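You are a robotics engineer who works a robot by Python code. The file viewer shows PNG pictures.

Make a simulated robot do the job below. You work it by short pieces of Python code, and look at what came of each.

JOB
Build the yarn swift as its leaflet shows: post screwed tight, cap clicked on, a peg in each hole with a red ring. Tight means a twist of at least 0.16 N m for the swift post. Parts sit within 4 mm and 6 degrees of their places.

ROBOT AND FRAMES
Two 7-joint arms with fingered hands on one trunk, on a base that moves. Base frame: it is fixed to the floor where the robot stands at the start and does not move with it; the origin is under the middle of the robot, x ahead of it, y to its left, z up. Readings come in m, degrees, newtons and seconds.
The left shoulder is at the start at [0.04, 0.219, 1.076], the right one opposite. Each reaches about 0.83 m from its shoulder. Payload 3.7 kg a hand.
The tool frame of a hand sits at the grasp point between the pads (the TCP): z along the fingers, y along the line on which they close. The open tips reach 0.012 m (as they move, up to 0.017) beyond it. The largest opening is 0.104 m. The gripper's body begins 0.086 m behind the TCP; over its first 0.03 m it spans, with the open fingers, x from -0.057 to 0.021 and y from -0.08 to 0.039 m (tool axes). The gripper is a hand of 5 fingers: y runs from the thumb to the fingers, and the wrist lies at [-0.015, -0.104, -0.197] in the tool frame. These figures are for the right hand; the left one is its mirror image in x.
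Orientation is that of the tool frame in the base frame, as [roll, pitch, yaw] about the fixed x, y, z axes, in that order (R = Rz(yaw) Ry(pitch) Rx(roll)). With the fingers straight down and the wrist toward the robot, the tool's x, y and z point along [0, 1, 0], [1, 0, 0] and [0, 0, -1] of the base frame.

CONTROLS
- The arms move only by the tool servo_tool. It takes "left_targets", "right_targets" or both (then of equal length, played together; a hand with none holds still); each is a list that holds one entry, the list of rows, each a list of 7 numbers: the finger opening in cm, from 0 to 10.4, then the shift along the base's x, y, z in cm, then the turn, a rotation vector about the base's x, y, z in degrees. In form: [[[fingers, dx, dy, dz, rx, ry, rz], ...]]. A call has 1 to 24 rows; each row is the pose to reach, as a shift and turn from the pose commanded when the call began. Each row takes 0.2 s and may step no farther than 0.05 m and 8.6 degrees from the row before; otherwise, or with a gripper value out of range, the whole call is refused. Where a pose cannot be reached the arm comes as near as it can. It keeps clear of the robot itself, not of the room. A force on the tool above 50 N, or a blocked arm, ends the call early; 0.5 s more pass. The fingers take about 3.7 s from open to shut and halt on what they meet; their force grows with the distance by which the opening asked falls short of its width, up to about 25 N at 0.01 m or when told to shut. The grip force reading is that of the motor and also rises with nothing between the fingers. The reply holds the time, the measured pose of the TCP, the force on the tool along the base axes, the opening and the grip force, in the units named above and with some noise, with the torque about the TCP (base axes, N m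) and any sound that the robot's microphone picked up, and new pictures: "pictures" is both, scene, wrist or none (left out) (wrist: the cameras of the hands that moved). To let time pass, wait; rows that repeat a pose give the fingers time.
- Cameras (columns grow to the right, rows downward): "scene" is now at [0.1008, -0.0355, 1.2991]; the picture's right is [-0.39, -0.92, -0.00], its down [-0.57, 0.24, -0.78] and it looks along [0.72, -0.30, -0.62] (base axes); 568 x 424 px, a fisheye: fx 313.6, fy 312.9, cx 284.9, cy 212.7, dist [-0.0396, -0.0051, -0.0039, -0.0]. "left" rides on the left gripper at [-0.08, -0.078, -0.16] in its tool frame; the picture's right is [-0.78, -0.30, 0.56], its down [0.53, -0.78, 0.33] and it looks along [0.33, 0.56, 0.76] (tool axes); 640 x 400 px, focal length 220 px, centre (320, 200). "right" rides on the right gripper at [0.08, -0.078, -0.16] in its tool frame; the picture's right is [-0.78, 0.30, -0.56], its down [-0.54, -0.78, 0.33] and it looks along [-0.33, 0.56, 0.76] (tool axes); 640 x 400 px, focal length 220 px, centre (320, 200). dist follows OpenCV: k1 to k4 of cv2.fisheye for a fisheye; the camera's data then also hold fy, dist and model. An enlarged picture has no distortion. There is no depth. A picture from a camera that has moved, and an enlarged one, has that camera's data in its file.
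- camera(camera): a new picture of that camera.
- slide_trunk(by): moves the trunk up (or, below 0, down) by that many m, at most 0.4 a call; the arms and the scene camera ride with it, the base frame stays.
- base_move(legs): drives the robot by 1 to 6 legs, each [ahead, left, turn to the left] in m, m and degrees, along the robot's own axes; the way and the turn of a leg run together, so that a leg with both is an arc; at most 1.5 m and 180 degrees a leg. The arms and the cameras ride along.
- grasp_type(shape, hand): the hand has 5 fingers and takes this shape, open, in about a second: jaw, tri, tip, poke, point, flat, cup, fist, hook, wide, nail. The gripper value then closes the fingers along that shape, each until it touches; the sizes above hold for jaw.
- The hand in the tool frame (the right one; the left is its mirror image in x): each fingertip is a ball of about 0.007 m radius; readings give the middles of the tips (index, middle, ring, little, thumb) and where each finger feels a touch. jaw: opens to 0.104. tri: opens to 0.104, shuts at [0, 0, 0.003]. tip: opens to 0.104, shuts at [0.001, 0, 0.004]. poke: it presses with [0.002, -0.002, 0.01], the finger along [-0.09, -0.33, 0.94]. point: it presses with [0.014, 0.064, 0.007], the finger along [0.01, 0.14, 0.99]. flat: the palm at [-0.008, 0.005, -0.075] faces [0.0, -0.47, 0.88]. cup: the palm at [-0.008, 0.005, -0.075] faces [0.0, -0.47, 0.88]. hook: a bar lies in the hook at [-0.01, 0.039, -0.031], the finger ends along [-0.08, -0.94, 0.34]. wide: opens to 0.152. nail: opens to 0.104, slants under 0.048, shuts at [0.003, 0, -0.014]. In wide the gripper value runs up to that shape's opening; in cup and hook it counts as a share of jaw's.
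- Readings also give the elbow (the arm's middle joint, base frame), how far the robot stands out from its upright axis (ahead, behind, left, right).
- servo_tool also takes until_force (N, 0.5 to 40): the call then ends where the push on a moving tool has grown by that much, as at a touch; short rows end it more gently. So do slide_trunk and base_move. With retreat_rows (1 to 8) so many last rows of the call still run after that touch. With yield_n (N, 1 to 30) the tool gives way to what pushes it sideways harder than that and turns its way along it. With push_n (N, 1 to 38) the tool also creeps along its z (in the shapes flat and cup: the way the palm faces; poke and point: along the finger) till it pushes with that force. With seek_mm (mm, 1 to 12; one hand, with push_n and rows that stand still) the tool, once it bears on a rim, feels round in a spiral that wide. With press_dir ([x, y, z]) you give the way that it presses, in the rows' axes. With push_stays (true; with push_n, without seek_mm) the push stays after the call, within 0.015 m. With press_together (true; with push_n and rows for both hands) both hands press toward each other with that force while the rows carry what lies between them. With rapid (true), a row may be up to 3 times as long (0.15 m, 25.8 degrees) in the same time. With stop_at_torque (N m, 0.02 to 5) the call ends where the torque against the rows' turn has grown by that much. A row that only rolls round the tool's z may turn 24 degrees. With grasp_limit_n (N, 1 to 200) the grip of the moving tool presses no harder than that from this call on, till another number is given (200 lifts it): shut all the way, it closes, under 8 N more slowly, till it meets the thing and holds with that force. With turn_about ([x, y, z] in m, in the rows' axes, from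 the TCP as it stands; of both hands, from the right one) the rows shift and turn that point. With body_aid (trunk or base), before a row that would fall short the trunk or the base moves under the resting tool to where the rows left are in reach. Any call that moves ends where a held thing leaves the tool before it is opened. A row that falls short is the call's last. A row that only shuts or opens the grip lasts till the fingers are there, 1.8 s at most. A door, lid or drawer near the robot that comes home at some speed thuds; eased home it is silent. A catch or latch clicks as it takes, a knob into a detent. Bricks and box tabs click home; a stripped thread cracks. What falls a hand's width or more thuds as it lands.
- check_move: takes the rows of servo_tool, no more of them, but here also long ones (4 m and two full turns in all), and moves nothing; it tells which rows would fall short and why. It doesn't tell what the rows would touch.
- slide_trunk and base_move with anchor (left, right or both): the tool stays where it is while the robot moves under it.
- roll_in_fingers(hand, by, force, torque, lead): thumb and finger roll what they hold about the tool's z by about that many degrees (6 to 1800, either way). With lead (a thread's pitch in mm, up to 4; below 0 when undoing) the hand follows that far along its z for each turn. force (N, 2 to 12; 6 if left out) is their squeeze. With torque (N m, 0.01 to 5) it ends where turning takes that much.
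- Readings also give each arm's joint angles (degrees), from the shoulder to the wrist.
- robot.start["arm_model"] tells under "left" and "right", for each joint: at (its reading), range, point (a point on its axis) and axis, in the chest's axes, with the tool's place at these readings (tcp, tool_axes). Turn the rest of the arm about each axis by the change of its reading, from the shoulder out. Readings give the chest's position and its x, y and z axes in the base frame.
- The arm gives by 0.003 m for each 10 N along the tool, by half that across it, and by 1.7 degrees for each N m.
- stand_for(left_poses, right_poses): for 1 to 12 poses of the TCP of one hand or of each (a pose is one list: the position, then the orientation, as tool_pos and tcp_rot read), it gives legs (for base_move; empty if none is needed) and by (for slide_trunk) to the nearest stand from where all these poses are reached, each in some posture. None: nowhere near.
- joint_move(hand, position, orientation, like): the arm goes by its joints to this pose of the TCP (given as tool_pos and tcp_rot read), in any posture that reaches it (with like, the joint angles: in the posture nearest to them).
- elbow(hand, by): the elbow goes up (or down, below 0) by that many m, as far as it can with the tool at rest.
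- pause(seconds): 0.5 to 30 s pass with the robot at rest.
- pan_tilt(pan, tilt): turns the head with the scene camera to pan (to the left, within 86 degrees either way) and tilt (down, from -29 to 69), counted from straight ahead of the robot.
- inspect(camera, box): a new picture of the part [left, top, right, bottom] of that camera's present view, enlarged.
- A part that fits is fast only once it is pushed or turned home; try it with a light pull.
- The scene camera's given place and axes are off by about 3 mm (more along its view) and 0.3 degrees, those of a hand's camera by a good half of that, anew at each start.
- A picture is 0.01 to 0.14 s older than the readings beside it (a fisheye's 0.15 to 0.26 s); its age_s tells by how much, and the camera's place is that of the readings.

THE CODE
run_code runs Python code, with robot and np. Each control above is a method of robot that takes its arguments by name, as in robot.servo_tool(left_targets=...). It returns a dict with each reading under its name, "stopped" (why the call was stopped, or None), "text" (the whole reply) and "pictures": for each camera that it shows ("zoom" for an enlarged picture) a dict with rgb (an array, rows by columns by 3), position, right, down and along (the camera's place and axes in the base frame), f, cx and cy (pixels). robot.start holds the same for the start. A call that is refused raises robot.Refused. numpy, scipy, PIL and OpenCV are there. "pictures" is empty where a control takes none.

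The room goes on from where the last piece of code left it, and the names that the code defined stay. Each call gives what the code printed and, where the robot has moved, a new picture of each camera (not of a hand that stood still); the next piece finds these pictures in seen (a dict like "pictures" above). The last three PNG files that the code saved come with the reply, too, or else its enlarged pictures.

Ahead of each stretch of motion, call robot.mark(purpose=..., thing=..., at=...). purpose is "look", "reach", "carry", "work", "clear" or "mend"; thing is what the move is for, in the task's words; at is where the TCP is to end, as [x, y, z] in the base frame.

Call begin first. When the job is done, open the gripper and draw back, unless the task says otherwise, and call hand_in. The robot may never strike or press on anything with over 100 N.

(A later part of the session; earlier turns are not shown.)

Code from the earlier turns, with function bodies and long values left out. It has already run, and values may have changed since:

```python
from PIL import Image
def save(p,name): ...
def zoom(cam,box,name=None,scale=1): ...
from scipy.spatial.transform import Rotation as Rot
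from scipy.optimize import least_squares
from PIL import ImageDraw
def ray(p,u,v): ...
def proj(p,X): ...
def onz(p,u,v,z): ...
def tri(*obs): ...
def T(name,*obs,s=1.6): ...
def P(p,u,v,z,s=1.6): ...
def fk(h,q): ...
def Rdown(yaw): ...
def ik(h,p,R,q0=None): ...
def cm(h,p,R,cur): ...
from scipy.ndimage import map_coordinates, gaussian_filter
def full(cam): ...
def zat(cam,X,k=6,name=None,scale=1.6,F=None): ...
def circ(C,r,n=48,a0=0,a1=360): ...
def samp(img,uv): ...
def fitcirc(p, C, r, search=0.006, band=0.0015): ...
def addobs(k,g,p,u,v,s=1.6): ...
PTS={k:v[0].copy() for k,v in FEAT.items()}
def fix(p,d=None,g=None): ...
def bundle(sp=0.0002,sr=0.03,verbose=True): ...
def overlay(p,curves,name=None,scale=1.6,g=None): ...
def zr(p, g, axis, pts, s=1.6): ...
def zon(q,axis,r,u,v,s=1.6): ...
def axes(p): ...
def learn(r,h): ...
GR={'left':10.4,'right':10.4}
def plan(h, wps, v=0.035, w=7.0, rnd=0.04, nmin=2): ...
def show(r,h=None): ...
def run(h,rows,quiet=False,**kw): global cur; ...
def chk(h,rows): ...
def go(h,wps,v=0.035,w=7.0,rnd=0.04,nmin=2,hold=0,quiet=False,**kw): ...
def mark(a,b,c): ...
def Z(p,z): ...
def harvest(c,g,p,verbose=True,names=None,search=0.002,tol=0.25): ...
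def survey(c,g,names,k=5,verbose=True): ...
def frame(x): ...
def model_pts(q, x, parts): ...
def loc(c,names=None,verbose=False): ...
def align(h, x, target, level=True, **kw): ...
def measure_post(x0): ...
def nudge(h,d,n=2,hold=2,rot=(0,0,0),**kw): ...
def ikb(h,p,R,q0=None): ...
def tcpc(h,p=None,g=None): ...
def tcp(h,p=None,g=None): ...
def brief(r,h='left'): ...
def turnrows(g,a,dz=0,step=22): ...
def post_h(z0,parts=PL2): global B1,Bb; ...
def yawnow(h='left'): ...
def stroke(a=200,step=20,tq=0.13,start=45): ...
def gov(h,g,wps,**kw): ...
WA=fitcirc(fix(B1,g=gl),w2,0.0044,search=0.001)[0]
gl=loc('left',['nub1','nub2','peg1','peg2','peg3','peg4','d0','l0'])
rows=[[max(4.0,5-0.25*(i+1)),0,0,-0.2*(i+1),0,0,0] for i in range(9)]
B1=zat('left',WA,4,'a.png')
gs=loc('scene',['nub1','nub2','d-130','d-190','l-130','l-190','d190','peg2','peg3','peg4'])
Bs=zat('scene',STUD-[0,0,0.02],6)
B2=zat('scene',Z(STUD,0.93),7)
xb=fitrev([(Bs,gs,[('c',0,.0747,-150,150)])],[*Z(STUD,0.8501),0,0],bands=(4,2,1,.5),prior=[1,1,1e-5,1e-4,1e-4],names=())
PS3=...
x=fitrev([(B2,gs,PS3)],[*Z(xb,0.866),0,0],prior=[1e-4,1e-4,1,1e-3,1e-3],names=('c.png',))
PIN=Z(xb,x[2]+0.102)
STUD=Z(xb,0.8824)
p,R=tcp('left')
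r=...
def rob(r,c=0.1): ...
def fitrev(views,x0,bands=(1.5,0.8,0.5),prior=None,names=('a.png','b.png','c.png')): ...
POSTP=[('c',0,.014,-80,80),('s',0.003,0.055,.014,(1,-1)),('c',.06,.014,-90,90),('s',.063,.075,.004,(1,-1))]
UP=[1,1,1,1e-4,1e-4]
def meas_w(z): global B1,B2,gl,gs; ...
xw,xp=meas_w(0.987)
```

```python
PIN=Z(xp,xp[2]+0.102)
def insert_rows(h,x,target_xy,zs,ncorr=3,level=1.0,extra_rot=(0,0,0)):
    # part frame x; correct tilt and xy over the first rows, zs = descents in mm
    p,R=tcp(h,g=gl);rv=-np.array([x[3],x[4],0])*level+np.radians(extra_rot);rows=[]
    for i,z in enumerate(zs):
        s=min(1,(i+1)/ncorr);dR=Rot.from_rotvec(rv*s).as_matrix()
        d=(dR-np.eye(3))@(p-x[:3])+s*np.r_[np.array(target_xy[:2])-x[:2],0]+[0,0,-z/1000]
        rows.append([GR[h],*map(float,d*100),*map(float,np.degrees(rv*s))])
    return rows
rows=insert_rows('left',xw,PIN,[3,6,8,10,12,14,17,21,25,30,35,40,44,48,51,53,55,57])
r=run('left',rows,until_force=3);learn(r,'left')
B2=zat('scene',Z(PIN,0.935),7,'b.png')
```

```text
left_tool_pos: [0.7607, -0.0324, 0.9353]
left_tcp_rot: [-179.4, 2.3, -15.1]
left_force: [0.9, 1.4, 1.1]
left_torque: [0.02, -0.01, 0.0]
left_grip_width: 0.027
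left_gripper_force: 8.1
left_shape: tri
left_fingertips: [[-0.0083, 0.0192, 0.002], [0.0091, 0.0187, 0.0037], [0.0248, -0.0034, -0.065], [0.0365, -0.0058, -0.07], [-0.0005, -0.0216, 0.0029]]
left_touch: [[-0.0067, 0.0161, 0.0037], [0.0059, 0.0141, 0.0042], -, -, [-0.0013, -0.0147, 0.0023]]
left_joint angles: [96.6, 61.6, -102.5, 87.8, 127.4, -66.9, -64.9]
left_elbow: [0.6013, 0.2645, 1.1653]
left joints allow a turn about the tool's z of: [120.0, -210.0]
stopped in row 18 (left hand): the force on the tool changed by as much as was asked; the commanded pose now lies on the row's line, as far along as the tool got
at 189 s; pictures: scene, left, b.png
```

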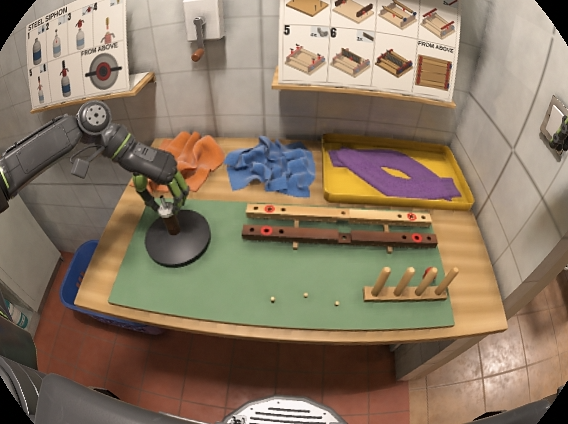

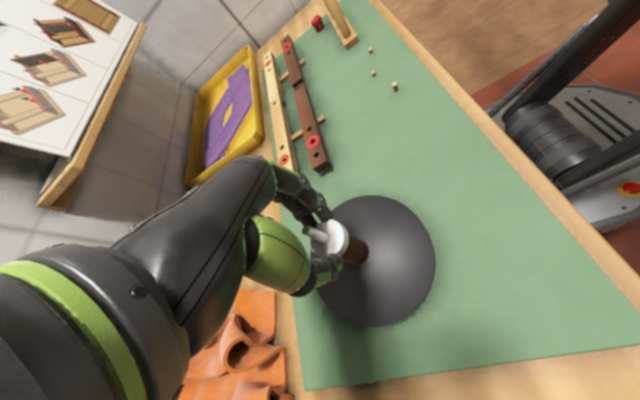

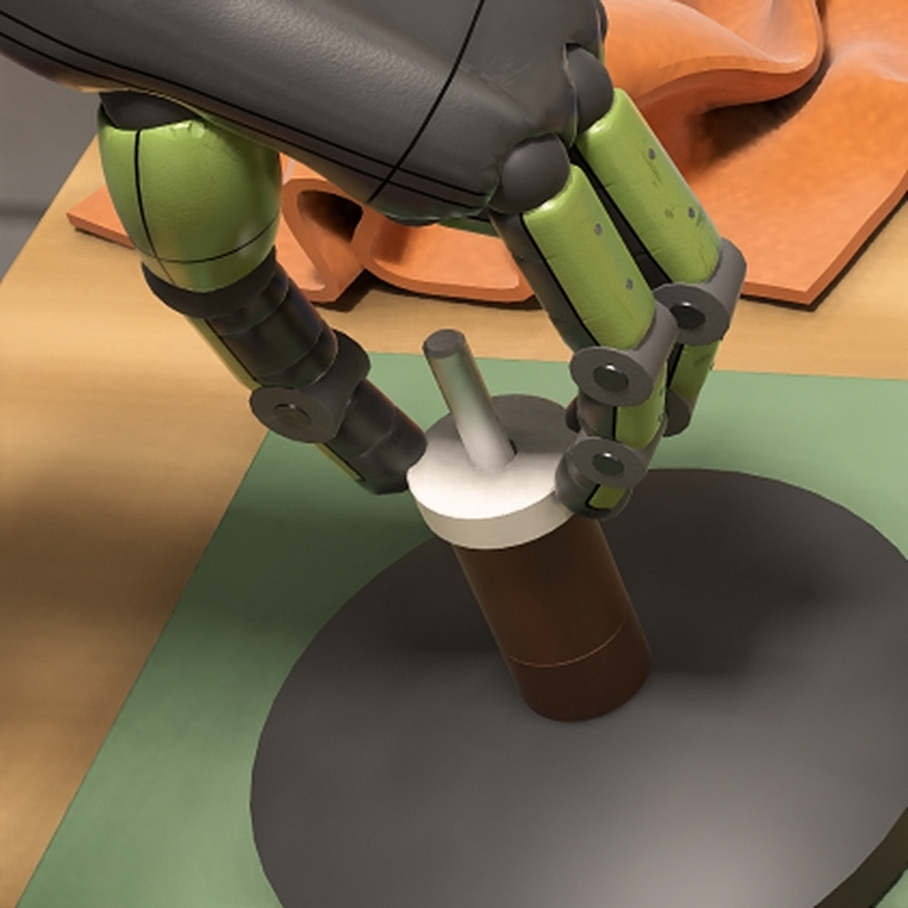

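```python
gs=loc('scene');p,R=tcp('left')
q=fix(B2,g=gs)
for nm,uv in (('DIP',(605,463)),('PIP',(610,378))):
    o,d=ray(q,(uv[0]+.5)/1.6-.5,(uv[1]+.5)/1.6-.5);o=R.T@(o-p);d=R.T@d
    print(nm,[(o+d*(xx-o[0])/d[0])*1000 for xx in (-0.017,-0.02)])
D1=zat('scene',(PTS['d0']+PTS['l0'])/2,8)
ud=PTS['d190']-PTS['d-190'];ud[2]=0;ud/=np.linalg.norm(ud);nd=np.array([-ud[1],ud[0],0]);print(ud,nd,np.degrees(np.arctan2(nd[1],nd[0])))
def rect(c,a,b,ha,hb,n=14):
    t=np.linspace(-1,1,n)[:,None];return np.vstack([c+a*ha*t+b*hb*s for s in (1,-1)]+[c+a*ha*s+b*hb*t for s in (1,-1)])
overlay(D1,[rect(PTS['d0'],ud,nd,.0125,.012),rect(Z(PTS['d0'],.8625),ud,nd,.0125,.012),rect(PTS['l0'],ud,nd,.0125,.012),rect(Z(PTS['d0'],.8445),ud,nd,.04,.012)[14:28],rect(Z(PTS['l0'],.8445),ud,nd,.04,.012)[14:28]],'a.png',g=gs)
B1=zat('left',p,3,'b.png')
```

```text
S29 11 feat [ 0.3 -0.3  0.3 -0.8 -0.1 -0.1] res [0.13 0.08 0.07 0.09 0.07 0.12 0.05 0.09 0.07 0.11 0.05]
DIP [array([-17.    ,  30.6769, -14.3804]), array([-20.    ,  32.0212, -17.3651])]
PIP [array([-17.    ,  37.0654, -36.6849]), array([-20.    ,  38.3616, -39.5018])]
[-0.3672 -0.9301  0.    ] [ 0.9301 -0.3672  0.    ] -21.54432764162722
at 189 s; pictures: a.png, b.png
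```

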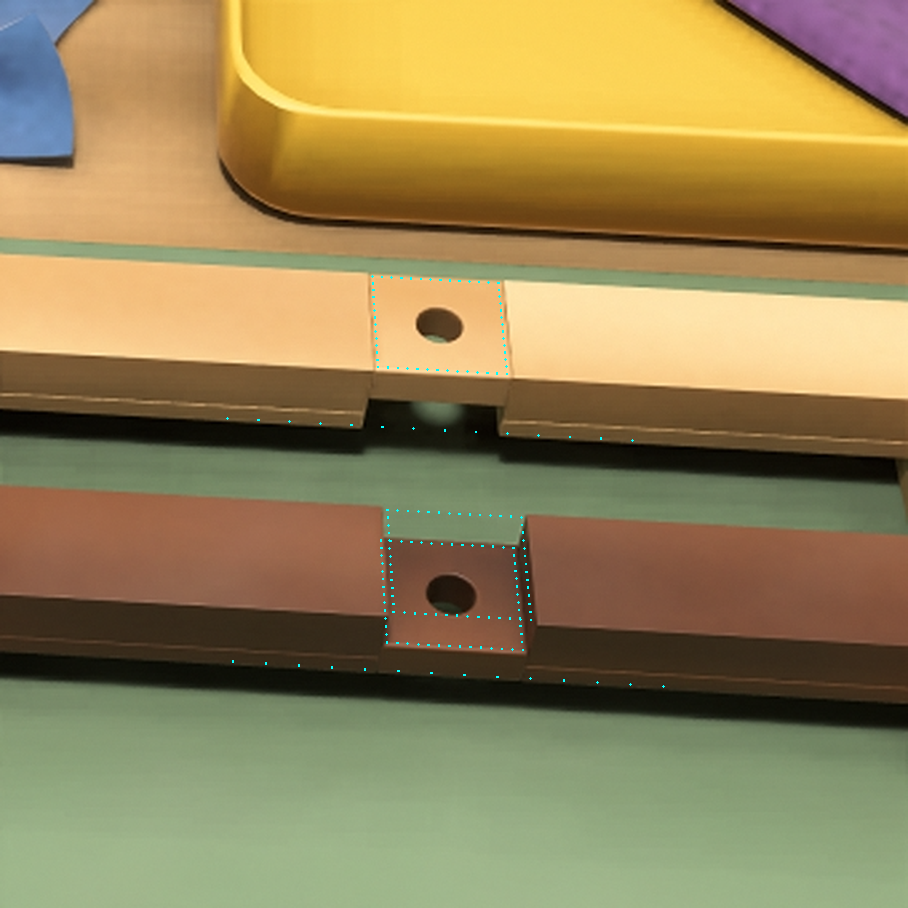

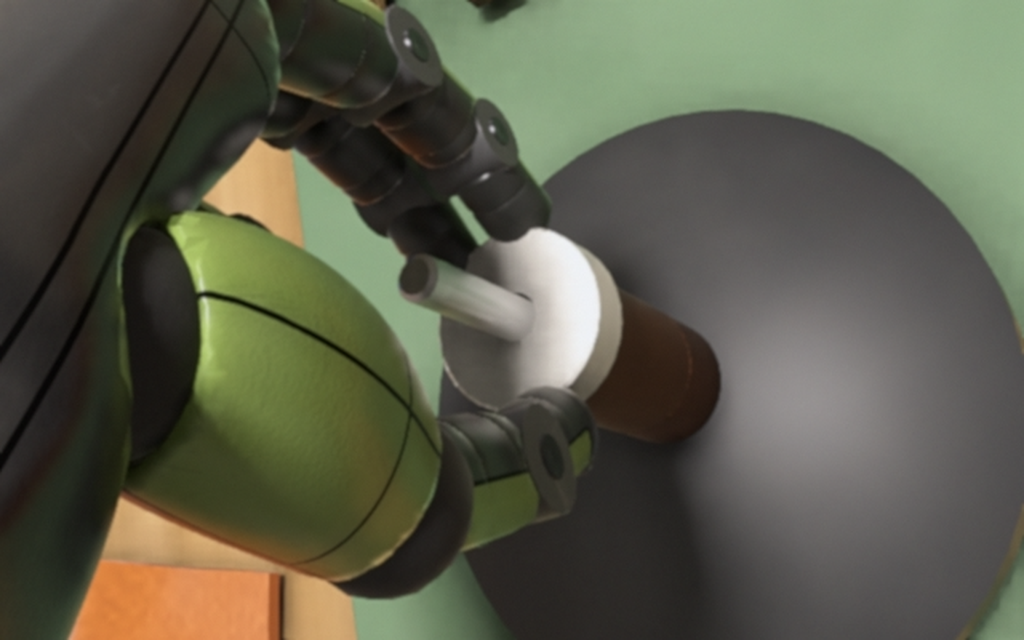

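```python
p,R=tcp('left');Ra=Rdown(-21.54);GD=PTS['d0']-0.028*ud
mark('clear','washer',Z(p,0.99))
r=run('left',[[4.2,0,0,0,0,0,0]],quiet=True);brief(r)
mark('reach','dark arm',Z(GD,0.857))
r=go('left',[(Z(p,1.005),None,4.2),(Z(p+(GD-p)*0.35,1.0),Rdown(-75),3.8),(Z(GD,0.93),Ra,3.7),(Z(GD,0.88),None,3.7)],v=0.033,rnd=0.03,hold=1);learn(r,'left')
gl=loc('left',['d0','l0','d130','d190','l130','l190','nub1','nub2','peg1','peg2','peg3'],verbose=True)
p,R=tcp('left',g=gl);print(p,tcp('left')[0],'hole in tool',R.T@(PTS['d0']-p)*1000)
B1=zat('left',PTS['d0'],2.5,'a.png')
```

```text
None [0.7608, -0.0328, 0.935] [-179.4, 2.4, -15.1] F [0.3, 0.09, 0.35] T [0.01, -0.05, -0.04] w 0.0428 0.0 t 189.9 {}
left_tool_pos: [0.6582, -0.3436, 0.8808]
left_tcp_rot: [-179.6, 0.0, 68.5]
left_force: [-0.7, 0.3, 0.4]
left_torque: [-0.01, -0.01, -0.02]
left_grip_width: 0.0388
left_gripper_force: 0.1
left_shape: tri
left_fingertips: [[-0.009, 0.0253, 0.0038], [0.0094, 0.0264, 0.0046], [0.0253, -0.0066, -0.0552], [0.0363, -0.0082, -0.0615], [0.0002, -0.0266, 0.0024]]
left_joint angles: [100.1, 5.4, -114.3, 95.6, 58.9, -69.7, 103.1]
left_elbow: [0.6329, -0.0248, 1.1951]
left joints allow a turn about the tool's z of: [50.0, -90.0]
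L30 d0 [2.  0.1] 4.55 0.14 31 True
L30 l0 [2.1 0.1] 4.6 0.04 173 True
L30 d130 [ 1.7 -0.1] 5.36 0.02 130 True
L30 l130 [ 1.9 -0.4] 5.32 0.02 188 True
L30 l190 [ 1.8 -0.6] 5.33 0.03 225 True
L30 5 feat [ 1.8  1.  -0.9 -1.   0.5  0.1] res [0.14 0.09 0.05 0.01 0.06]
[ 0.6572 -0.3452  0.8809] [ 0.6588 -0.3451  0.8815] hole in tool [-27.6498  -1.0799  27.6648]
at 194 s; pictures: scene, left, a.png
```

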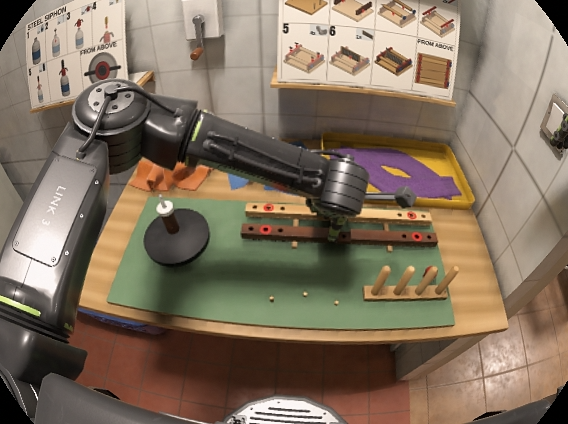

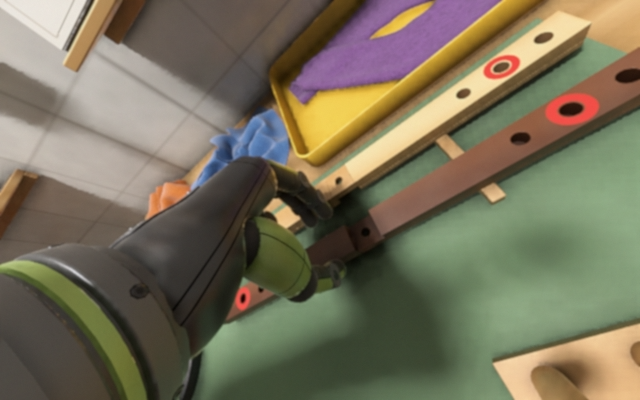

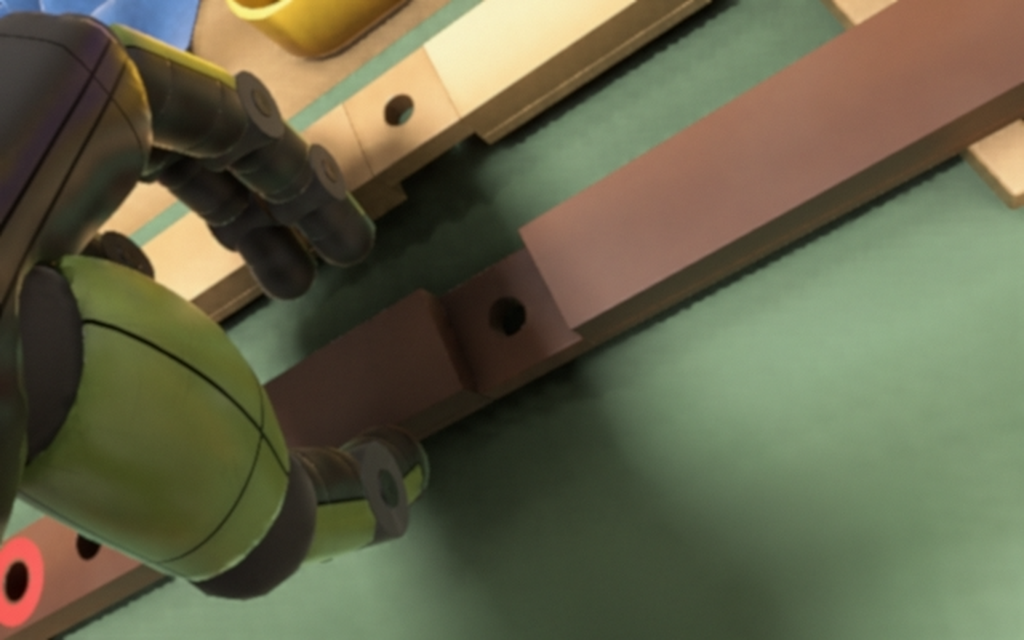

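```python
r=gov('left',gl,[(Z(GD,0.857)+Ra@[0,0.0005,0],Ra,3.4)],v=0.007,until_force=4,quiet=True);brief(r)
assert not r['stopped']
r=run('left',[[0,0,0,0,0,0,0]]*2,grasp_limit_n=22);learn(r,'left')
mark('carry','dark arm',Z(PIN,0.95)-0.028*ud)
p,R=tcp('left')
r=go('left',[(p+[0,0,0.04],None,0)],v=0.009,hold=2)
B1=zat('left',PTS['d0']+[0,0,0.04],2.5,'a.png')
B2=zat('scene',PTS['d0']+[0,0,0.04],2.4,'b.png')
```

```text
None [0.6574, -0.3439, 0.857] [179.9, 0.3, 68.7] F [0.1, -1.2, 0.1] T [0.0, 0.01, 0.0] w 0.0353 0.0 t 195.6 {}
left_tool_pos: [0.6574, -0.3437, 0.8567]
left_tcp_rot: [179.8, 0.3, 68.7]
left_force: [-0.7, -0.4, -0.5]
left_mean force: [0.13, 0.01, -0.11]
left_torque: [0.02, -0.02, 0.02]
left_grip_width: 0.0194
left_gripper_force: 22.2
left_shape: tri
left_fingertips: [[-0.0083, 0.0163, 0.0042], [0.0083, 0.0156, 0.0037], [0.0245, -0.0071, -0.0626], [0.0362, -0.0083, -0.0676], [0.0, -0.0197, 0.003]]
left_touch: [[-0.008, 0.012, 0.0035], [0.0075, 0.0114, 0.004], -, -, [0.0005, -0.0141, 0.0034]]
left_joint angles: [97.2, 4.9, -115.7, 94.9, 55.1, -68.8, 105.2]
left_elbow: [0.6361, -0.0333, 1.1772]
left joints allow a turn about the tool's z of: [50.0, -90.0]
left_tool_pos: [0.6577, -0.3438, 0.896]
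left_tcp_rot: [179.8, 0.1, 68.4]
left_force: [0.0, 0.8, -1.6]
left_mean force: [-0.19, -0.18, -1.32]
left_torque: [0.02, -0.02, 0.0]
left_grip_width: 0.0194
left_gripper_force: 22.3
left_shape: tri
left_fingertips: [[-0.0083, 0.0163, 0.0042], [0.0083, 0.0156, 0.0037], [0.0252, -0.0039, -0.0648], [0.0361, -0.006, -0.0713], [0.0, -0.0197, 0.003]]
left_touch: [[-0.0079, 0.0124, 0.004], [0.0081, 0.0121, 0.0039], -, -, [0.0004, -0.0137, 0.0032]]
left_joint angles: [101.4, 6.0, -113.1, 96.8, 59.6, -70.6, 102.7]
left_elbow: [0.6345, -0.0248, 1.2036]
left joints allow a turn about the tool's z of: [60.0, -100.0]
at 199 s; pictures: scene, left, a.png, b.png
```

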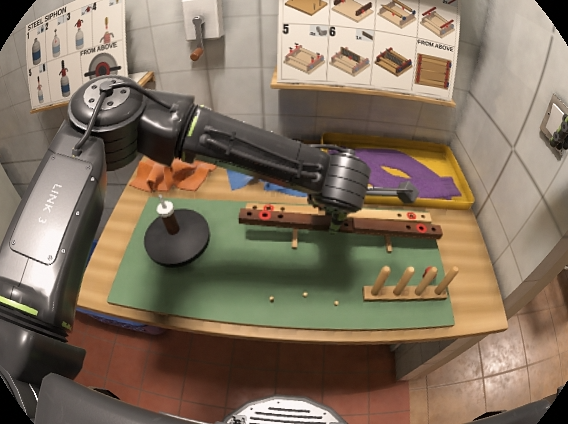

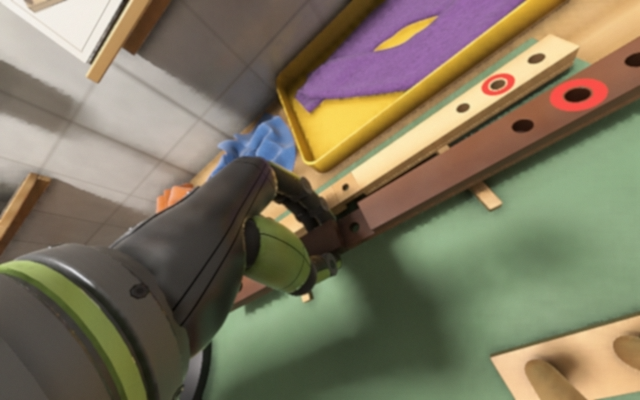

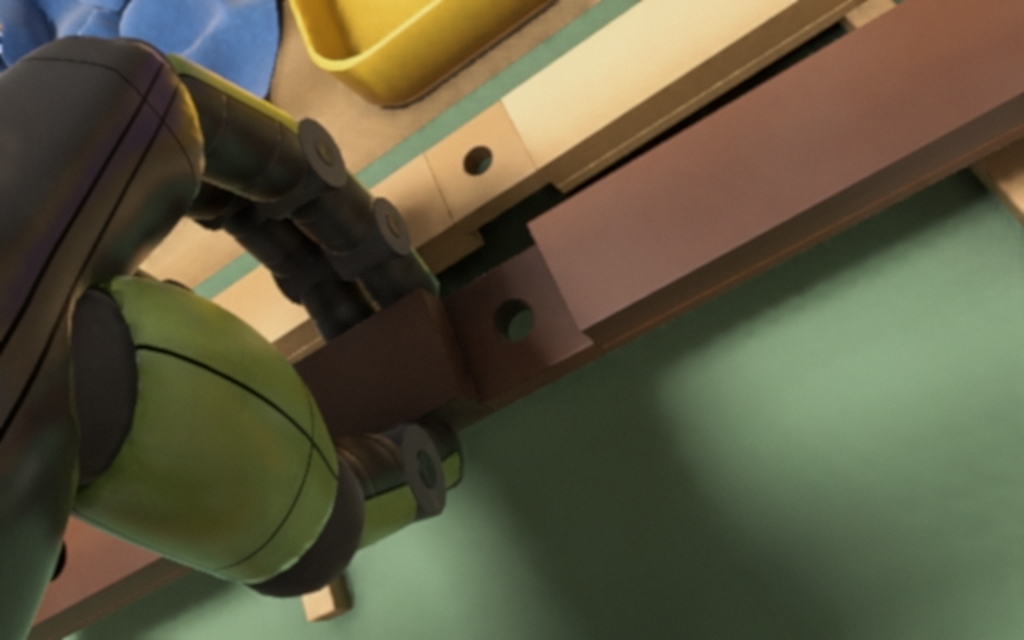

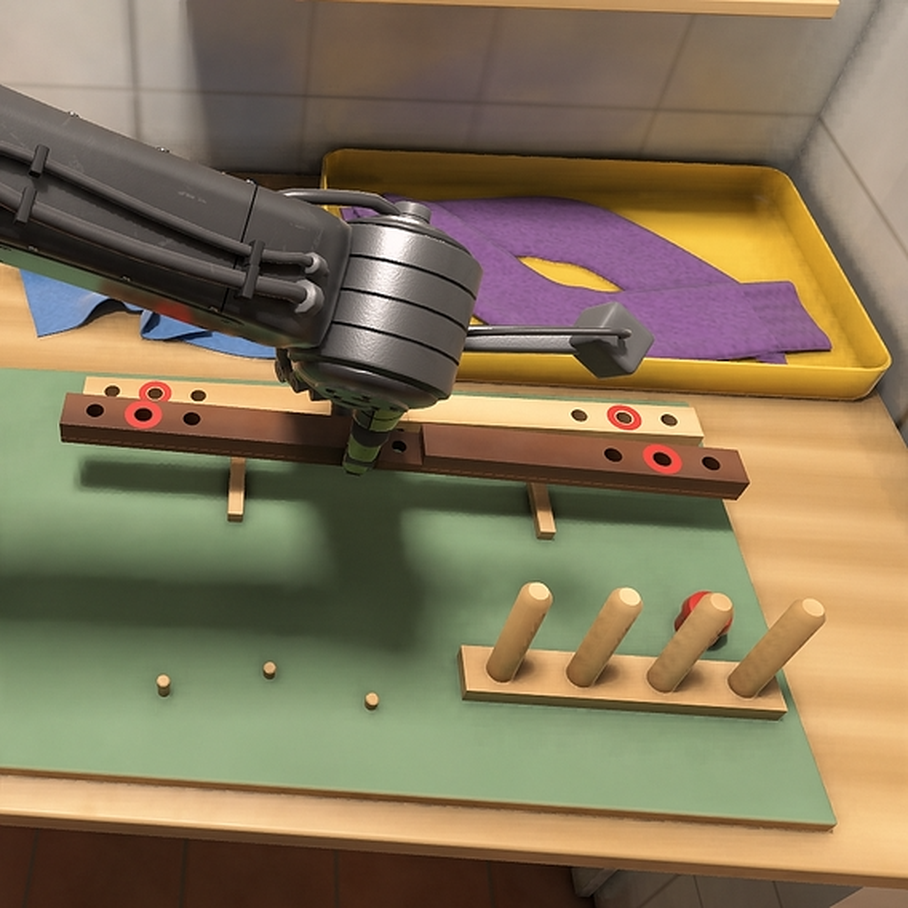

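```python
STATIC=['nub1','nub2','l-130','l-190','l0','l130','l190','peg2','peg3','peg4']
p,R=tcp('left');Rd=Rdown(-37);tgt=Z(PIN,0.992)-Rd@[-0.028,-0.0005,0]
r=go('left',[(Z(p,0.985),None,0),(Z(p+(tgt-p)*0.25,1.012),Rdown(-24),0),(Z(tgt,1.01),Rd,0),(tgt,None,0)],v=0.024,rnd=0.03,hold=2);learn(r,'left')
def armfit(c0,u0,notch_up,cams,search=0.012,names=('a.png','b.png'),skip=()):
    # c0: centre on the top face, u0: direction of the + end. Fits 6 dof from hole centres.
    u0=np.array(u0,float);u0/=np.linalg.norm(u0);n0=np.cross([0,0,1],u0);n0/=np.linalg.norm(n0);Rm=np.c_[u0,n0,np.cross(u0,n0)];c=np.array(c0,float)
    H={s:(np.array([s/1000,0,0]),0.0114 if abs(s)==160 else 0.0053) for s in (-190,-160,-130,130,160,190)};H[0]=(np.array([0,0,-0.0093 if notch_up else 0]),0.0046)
    for s in skip: H.pop(s)
    pics={}
    for cam,g in cams:
        F=full(cam);Hh,W=F['rgb'].shape[:2]
        for s in (-160,0,160):
            X=c+Rm@[s/1000,0,0];u,v=proj(F,X)
            if 5<u<W-5 and 5<v<Hh-5: pics[cam,s]=(zat(cam,X,5 if cam=='scene' else (4 if s==0 else 2.2),F=F),g)
    for it,se in enumerate((search,0.002)):
        O=[]
        for (cam,s0),(p,g) in pics.items():
            q=fix(p,g=g)
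            for s,(h,rr) in H.items():
                if abs(s-s0)>30: continue
                o=fitcirc(q,c+Rm@h,rr,search=se if s else min(se,0.005),band=0.001)
                if o is not None and o[2]<0.3 and abs(o[1]-rr)<0.0007 and o[3]>15: O.append((cam,s,q,proj(q,o[0])))
        def f(x):
            Rr=Rm@Rot.from_rotvec(x[3:]).as_matrix();o=[]
            for cam,s,q,uv in O:
                a,d=ray(q,*uv);o.append(np.cross(c+x[:3]+Rr@H[s][0]-a,d)*1000*(3 if s==0 else 1))
            return np.r_[rob(np.concatenate(o),0.4),x[3]*500]
        so=least_squares(f,np.zeros(6),x_scale=[1e-3]*3+[0.01]*3);c=c+so.x[:3];Rm=Rm@Rot.from_rotvec(so.x[3:]).as_matrix()
    print('arm c',c,'az',round(np.degrees(np.arctan2(Rm[1,0],Rm[0,0])),2),'slope',round(np.degrees(np.arcsin(Rm[2,0])),2),[(o[0][0],o[1],round(float(e),2)) for o,e in zip(O,np.linalg.norm(so.fun[:-1].reshape(-1,3),axis=1))])
    for (cam,g),nm in zip(cams,names):
        if (cam,0) in pics: overlay(pics[cam,0][0],[rect(c,Rm[:,0],Rm[:,1],0.04,.0123)[:28],rect(c-0.018*Rm[:,2],Rm[:,0],Rm[:,1],0.04,.0123)[:28],circ(c+Rm@[0,0,-0.0093 if notch_up else 0],.0046,20)],nm,g=g)
    return c,Rm
def meas_post(pl=POSTP,ps=POSTP,names=()):
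    global gl,gs,B1,B2
    gl=loc('left');gs=loc('scene')
    B1=zat('left',Z(PIN,0.92),3.5);B2=zat('scene',Z(PIN,0.92),7)
    return fitrev([(B1,gl,pl),(B2,gs,ps)],[*Z(PIN,0.8665),0,0],bands=(2.5,1.5,.8,.5),prior=UP,names=names)
PW=[('c',0,.014,-80,80),('s',0.003,0.045,.014,(1,-1)),('c',.06,.017,-80,80),('c',.07,.017,-100,100)]
xp=meas_post(PW,PW,names=('c.png',))
p,R=tcp('left',g=gl)
c,Rm=armfit(p+R@[-0.028,-0.0005,-0.005],-R[:,0]+[0,0,-0.02],True,[('left',gl),('scene',gs)]);print('off',(c-PIN)*1000)
```

```text
left_tool_pos: [0.776, -0.0083, 0.9904]
left_tcp_rot: [-180.0, 0.1, 53.0]
left_force: [-0.8, 0.3, -0.7]
left_mean force: [-0.26, 0.09, -1.27]
left_torque: [0.02, -0.04, -0.04]
left_grip_width: 0.0191
left_gripper_force: 22.0
left_shape: tri
left_fingertips: [[-0.0091, 0.0169, 0.0037], [0.0083, 0.0156, 0.0037], [0.0252, -0.0039, -0.0648], [0.0361, -0.006, -0.0713], [-0.0003, -0.0193, 0.003]]
left_touch: [[-0.0099, 0.0118, 0.0037], [0.0079, 0.0118, 0.0042], -, -, [-0.0009, -0.0138, 0.0034]]
left_joint angles: [116.7, 73.5, -112.9, 115.3, 79.5, -56.6, 31.6]
left_elbow: [0.548, 0.3204, 1.1887]
left joints allow a turn about the tool's z of: [180.0, -150.0]
L31 2 feat [ 1.1 -1.  -1.   1.2  1.7 -0.1] res [0.01 0.04]
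S32 10 feat [-0.1  0.6  0.4 -0.5 -0.1 -0.4] res [0.05 0.07 0.1  0.07 0.12 0.06 0.02 0.07 0.18 0.03]
fit [ 0.7585 -0.0349  0.8663] tilt [ 0. -0.] med 0.109 used [0.91, 0.79]
arm c [ 0.7572 -0.0329  0.9946] az -126.54 slope -3.43 [('l', 0, 0.55), ('l', 130, 0.24), ('l', 160, 0.33), ('s', -190, 0.17), ('s', -160, 0.3), ('s', -130, 0.17), ('s', 0, 0.13), ('s', 130, 0.07), ('s', 160, 0.24), ('s', 190, 0.09)]
off [-1.2124  1.8528 26.183 ]
at 204 s; pictures: scene, left, c.png, a.png, b.png
```

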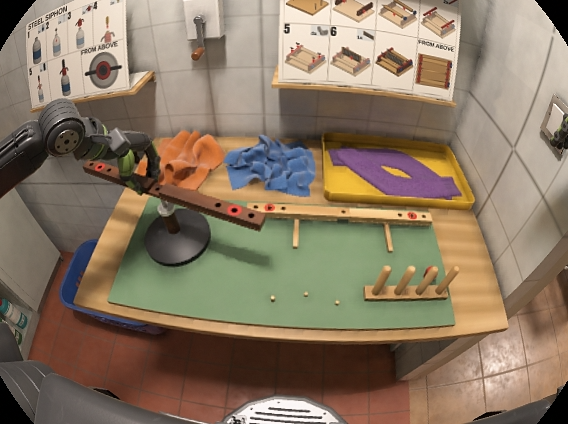

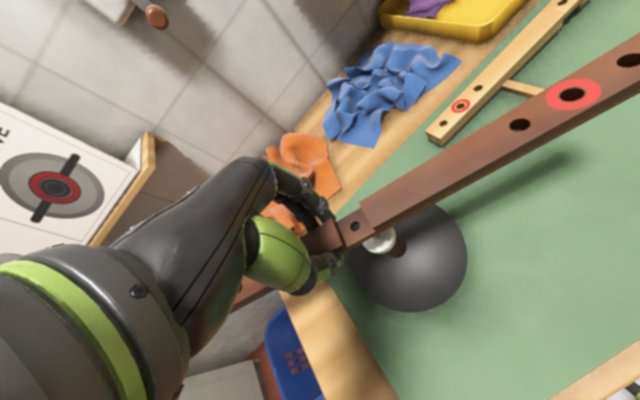

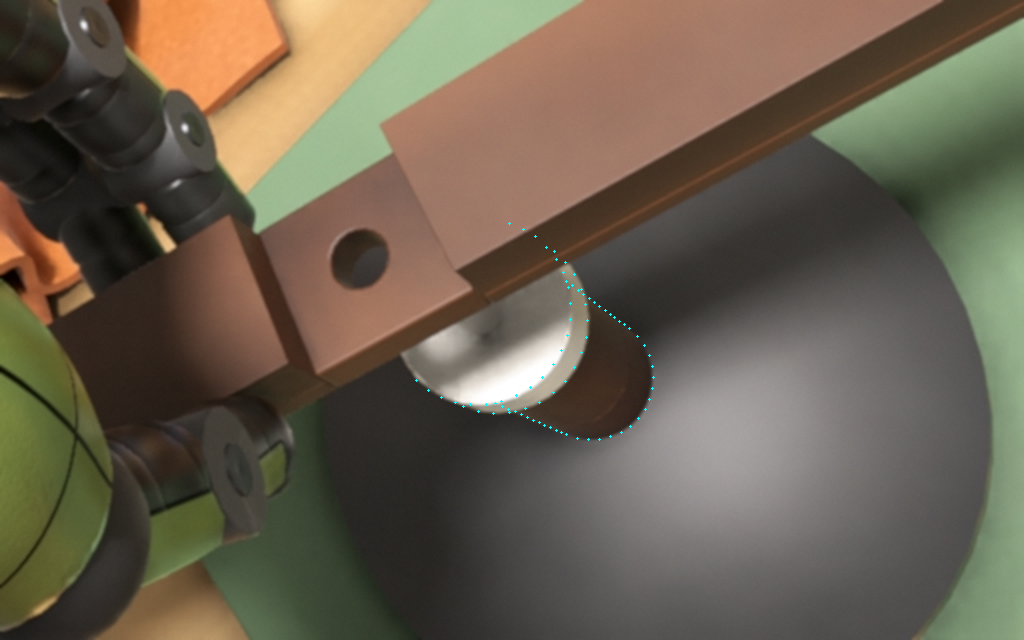

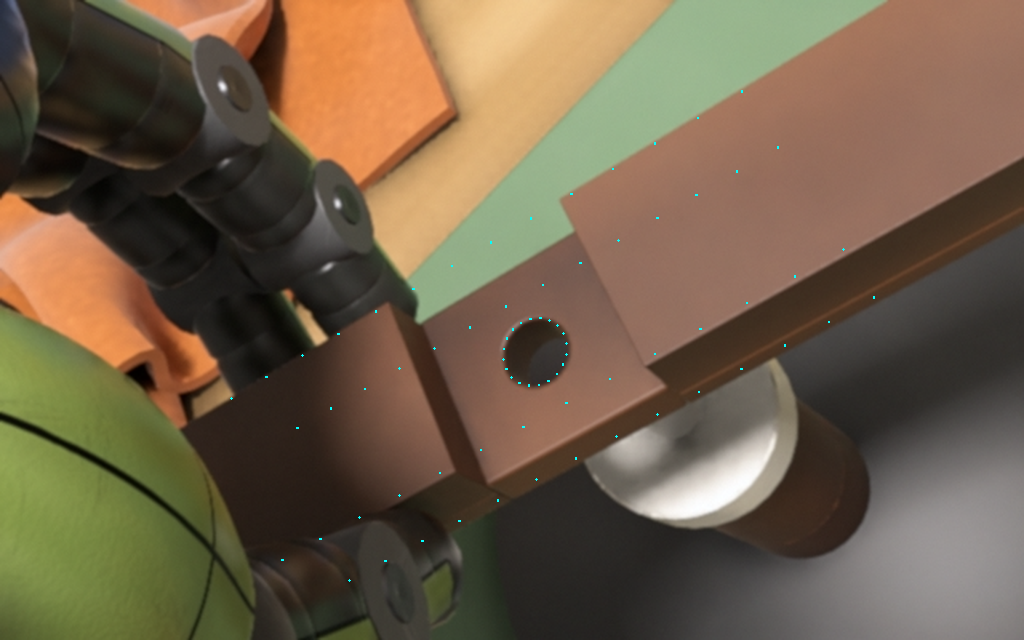

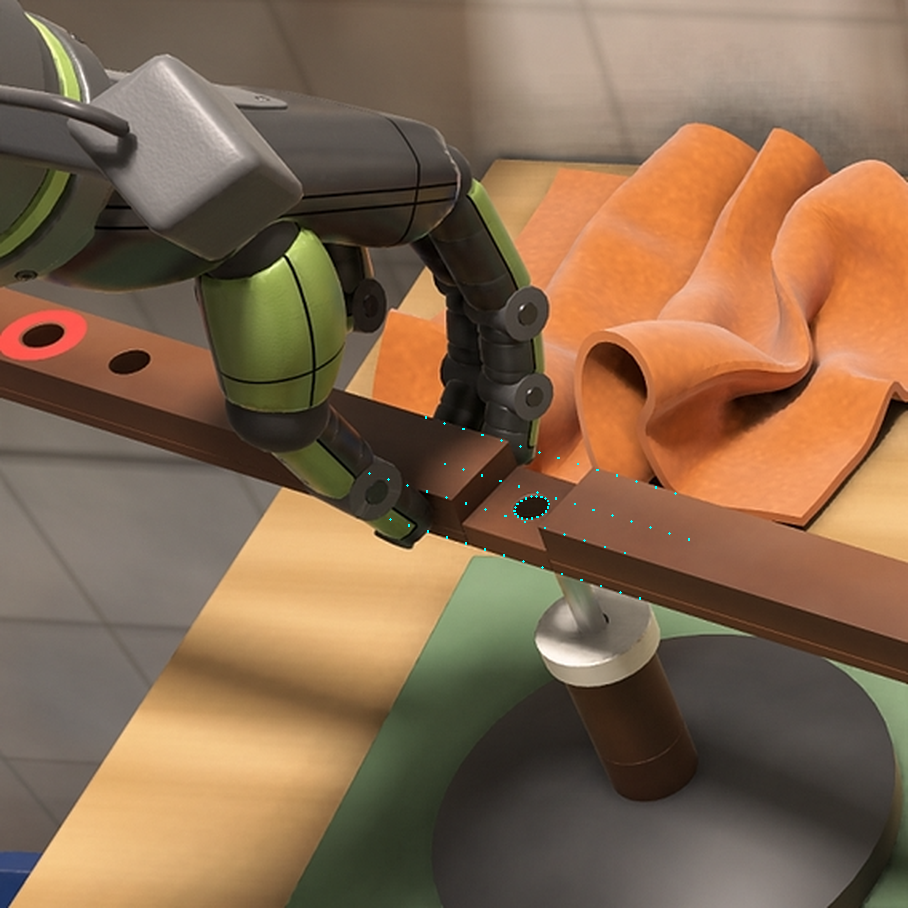

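```python
def armx(c,Rm,depth): 
    z=Rm[:,2];return np.r_[c-depth*z,-z[1],z[0]]
xa=armx(c,Rm,0.018);print(xa[:3],np.degrees(xa[3:]))
rows=insert_rows('left',xa,PIN,[1.5,3,4.5,6,8,10,12,15,19,23,28,32,36,39,41,43,45])
r=run('left',rows,until_force=3);learn(r,'left')
xp=meas_post(PW[:2],PW[:2],names=('c.png',))
p,R=tcp('left',g=gl)
c,Rm=armfit(p+R@[-0.028,-0.0005,-0.004],Rm[:,0]*[1,1,0],True,[('left',gl),('scene',gs)],skip=(0,));print('off',(c-PIN)*1000)
```

```text
[ 0.7578 -0.0321  0.9767] [ 2.7409 -2.0536]
left_tool_pos: [0.7756, -0.0089, 0.9483]
left_tcp_rot: [179.8, 3.3, 52.7]
left_force: [0.8, -0.4, 0.6]
left_torque: [-0.01, -0.02, 0.0]
left_grip_width: 0.0191
left_gripper_force: 22.1
left_shape: tri
left_fingertips: [[-0.0092, 0.0149, 0.0036], [0.0091, 0.016, 0.0044], [0.0252, -0.0039, -0.0648], [0.0361, -0.006, -0.0713], [0.0, -0.0186, 0.0028]]
left_touch: [[-0.0096, 0.0115, 0.0039], [0.0091, 0.0121, 0.0035], -, -, [-0.0001, -0.0134, 0.003]]
left_joint angles: [110.2, 74.3, -114.2, 114.1, 77.3, -48.9, 31.7]
left_elbow: [0.5485, 0.3202, 1.1771]
left joints allow a turn about the tool's z of: [180.0, -150.0]
stopped in row 17 (left hand): the force on the tool changed by as much as was asked; the commanded pose now lies on the row's line, as far along as the tool got
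L33 2 feat [ 0.6 -1.2 -0.8  1.3  0.8  0. ] res [0.04 0.05]
S34 10 feat [ 0.1  0.5  0.6 -0.5 -0.1 -0.4] res [0.06 0.05 0.11 0.05 0.12 0.06 0.01 0.09 0.16 0.04]
fit [ 0.7585 -0.0348  0.8664] tilt [-0. -0.] med 0.045 used [0.93, 0.73]
arm c [ 0.7585 -0.0341  0.954 ] az -127.35 slope 0.88 [('l', 130, 0.09), ('l', 160, 0.17), ('s', -190, 0.16), ('s', -160, 0.23), ('s', -130, 0.08), ('s', 130, 0.13), ('s', 160, 0.12), ('s', 190, 0.1)]
off [  0.1398   0.6845 -14.4229]
at 208 s; pictures: scene, left, c.png, a.png, b.png
```

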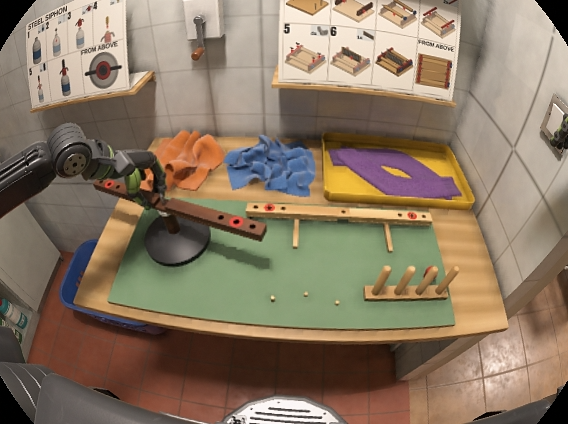

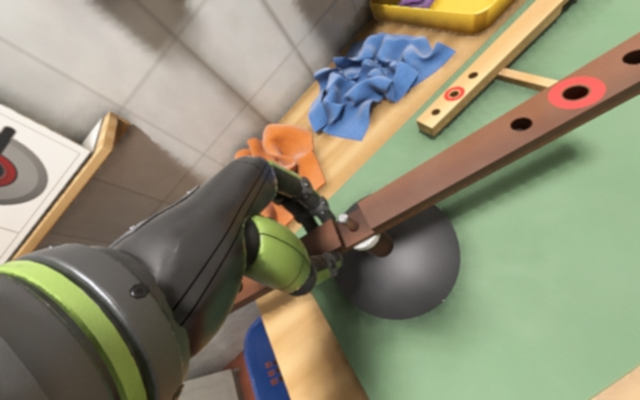

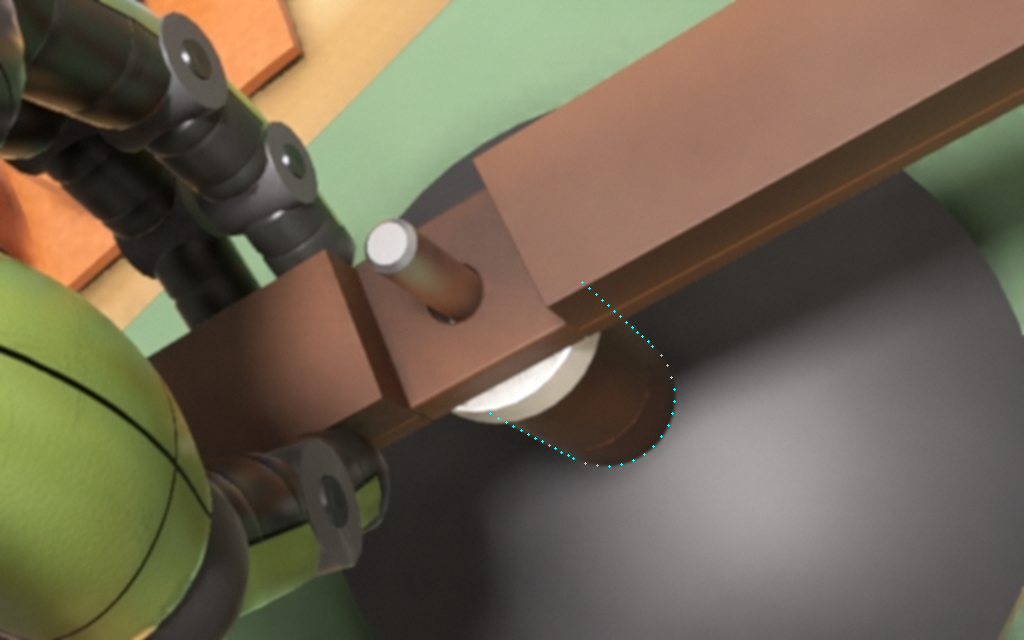

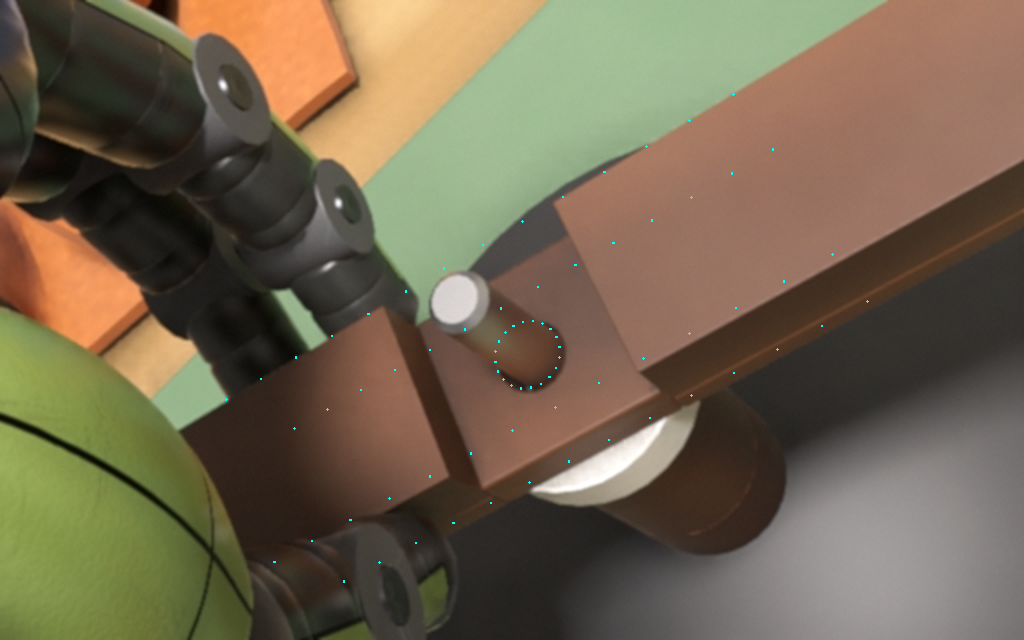

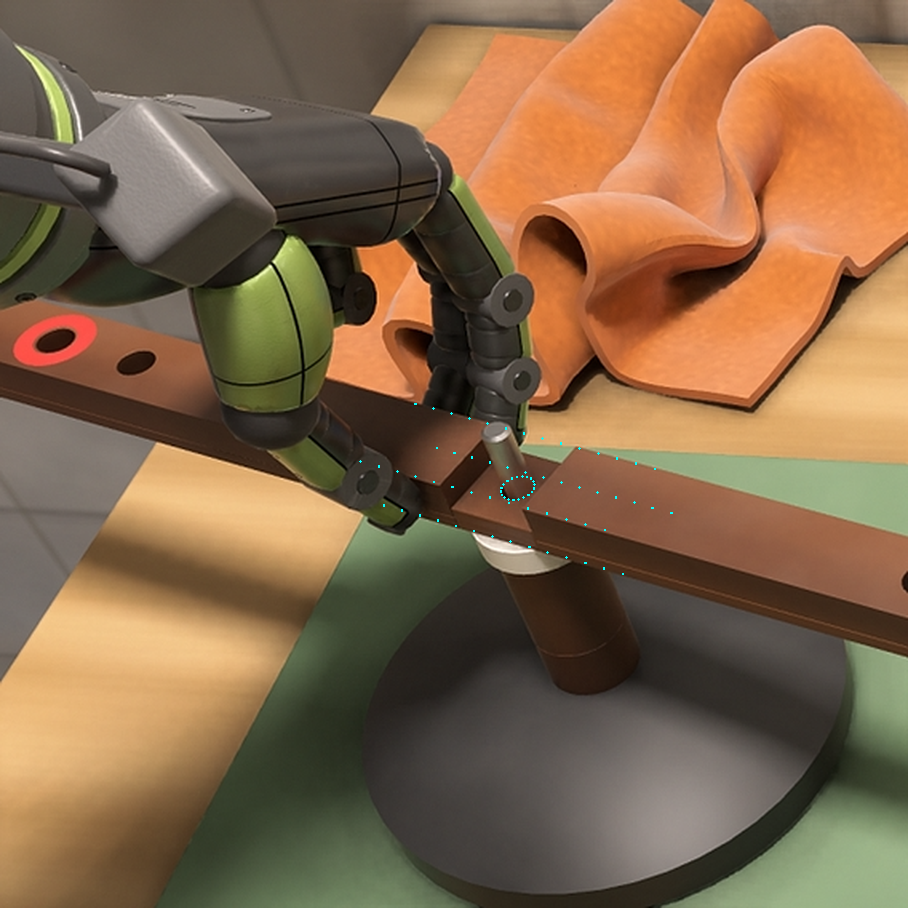

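```python
UD=Rm[:,0]*[1,1,0]
p,R=tcp('left');GL=PTS['l0']-0.032*ud
mark('clear','dark arm',Z(p,1.0))
r=run('left',[[3.7,0,0,0,0,0,0]],quiet=True);brief(r)
mark('reach','light arm',Z(GL,0.858))
r=go('left',[(Z(p,1.008),None,3.7),(Z(p+(GL-p)*0.45,1.005),Rdown(-28),3.7),(Z(GL,0.935),Ra,3.7),(Z(GL,0.88),None,3.7)],v=0.033,rnd=0.03,hold=1,quiet=True);brief(r);learn(r,'left');print(r['left_elbow'])
gl=loc('left',['l0','l130','l160','l190','l-130','nub1','nub2','peg1','peg2','peg3'],verbose=True)
p,R=tcp('left',g=gl);print(p,tcp('left')[0],'hole in tool',R.T@(PTS['l0']-p)*1000)
B1=zat('left',PTS['l0'],2.5,'a.png')
```

```text
None [0.7754, -0.0087, 0.9481] [179.9, 3.3, 52.7] F [0.15, -0.05, 0.08] T [-0.01, 0.01, 0.03] w 0.0369 0.0 t 209.6 {}
None [0.7158, -0.3619, 0.8791] [-179.8, -0.3, 68.1] F [-0.5, -1.1, -0.7] T [-0.01, -0.01, -0.04] w 0.0369 0.0 t 213.4 {}
[0.6383, -0.0314, 1.1772]
L35 l0 [-0.2 -0.9] 4.49 0.07 82 True
L35 l130 [0.3 0.3] 5.27 0.02 217 True
L35 l160 [0.4 0.5] 11.25 0.09 158 True
L35 l-130 [-3.6  3.8] 5.02 0.7 2 False
L35 3 feat [-1.5  0.5 -2.5 -0.1 -0.1  0.2] res [0.08 0.05 0.02]
[ 0.7145 -0.3628  0.8802] [ 0.715  -0.3635  0.8786] hole in tool [-32.251   -0.9278  17.6906]
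at 213 s; pictures: scene, left, a.png
```

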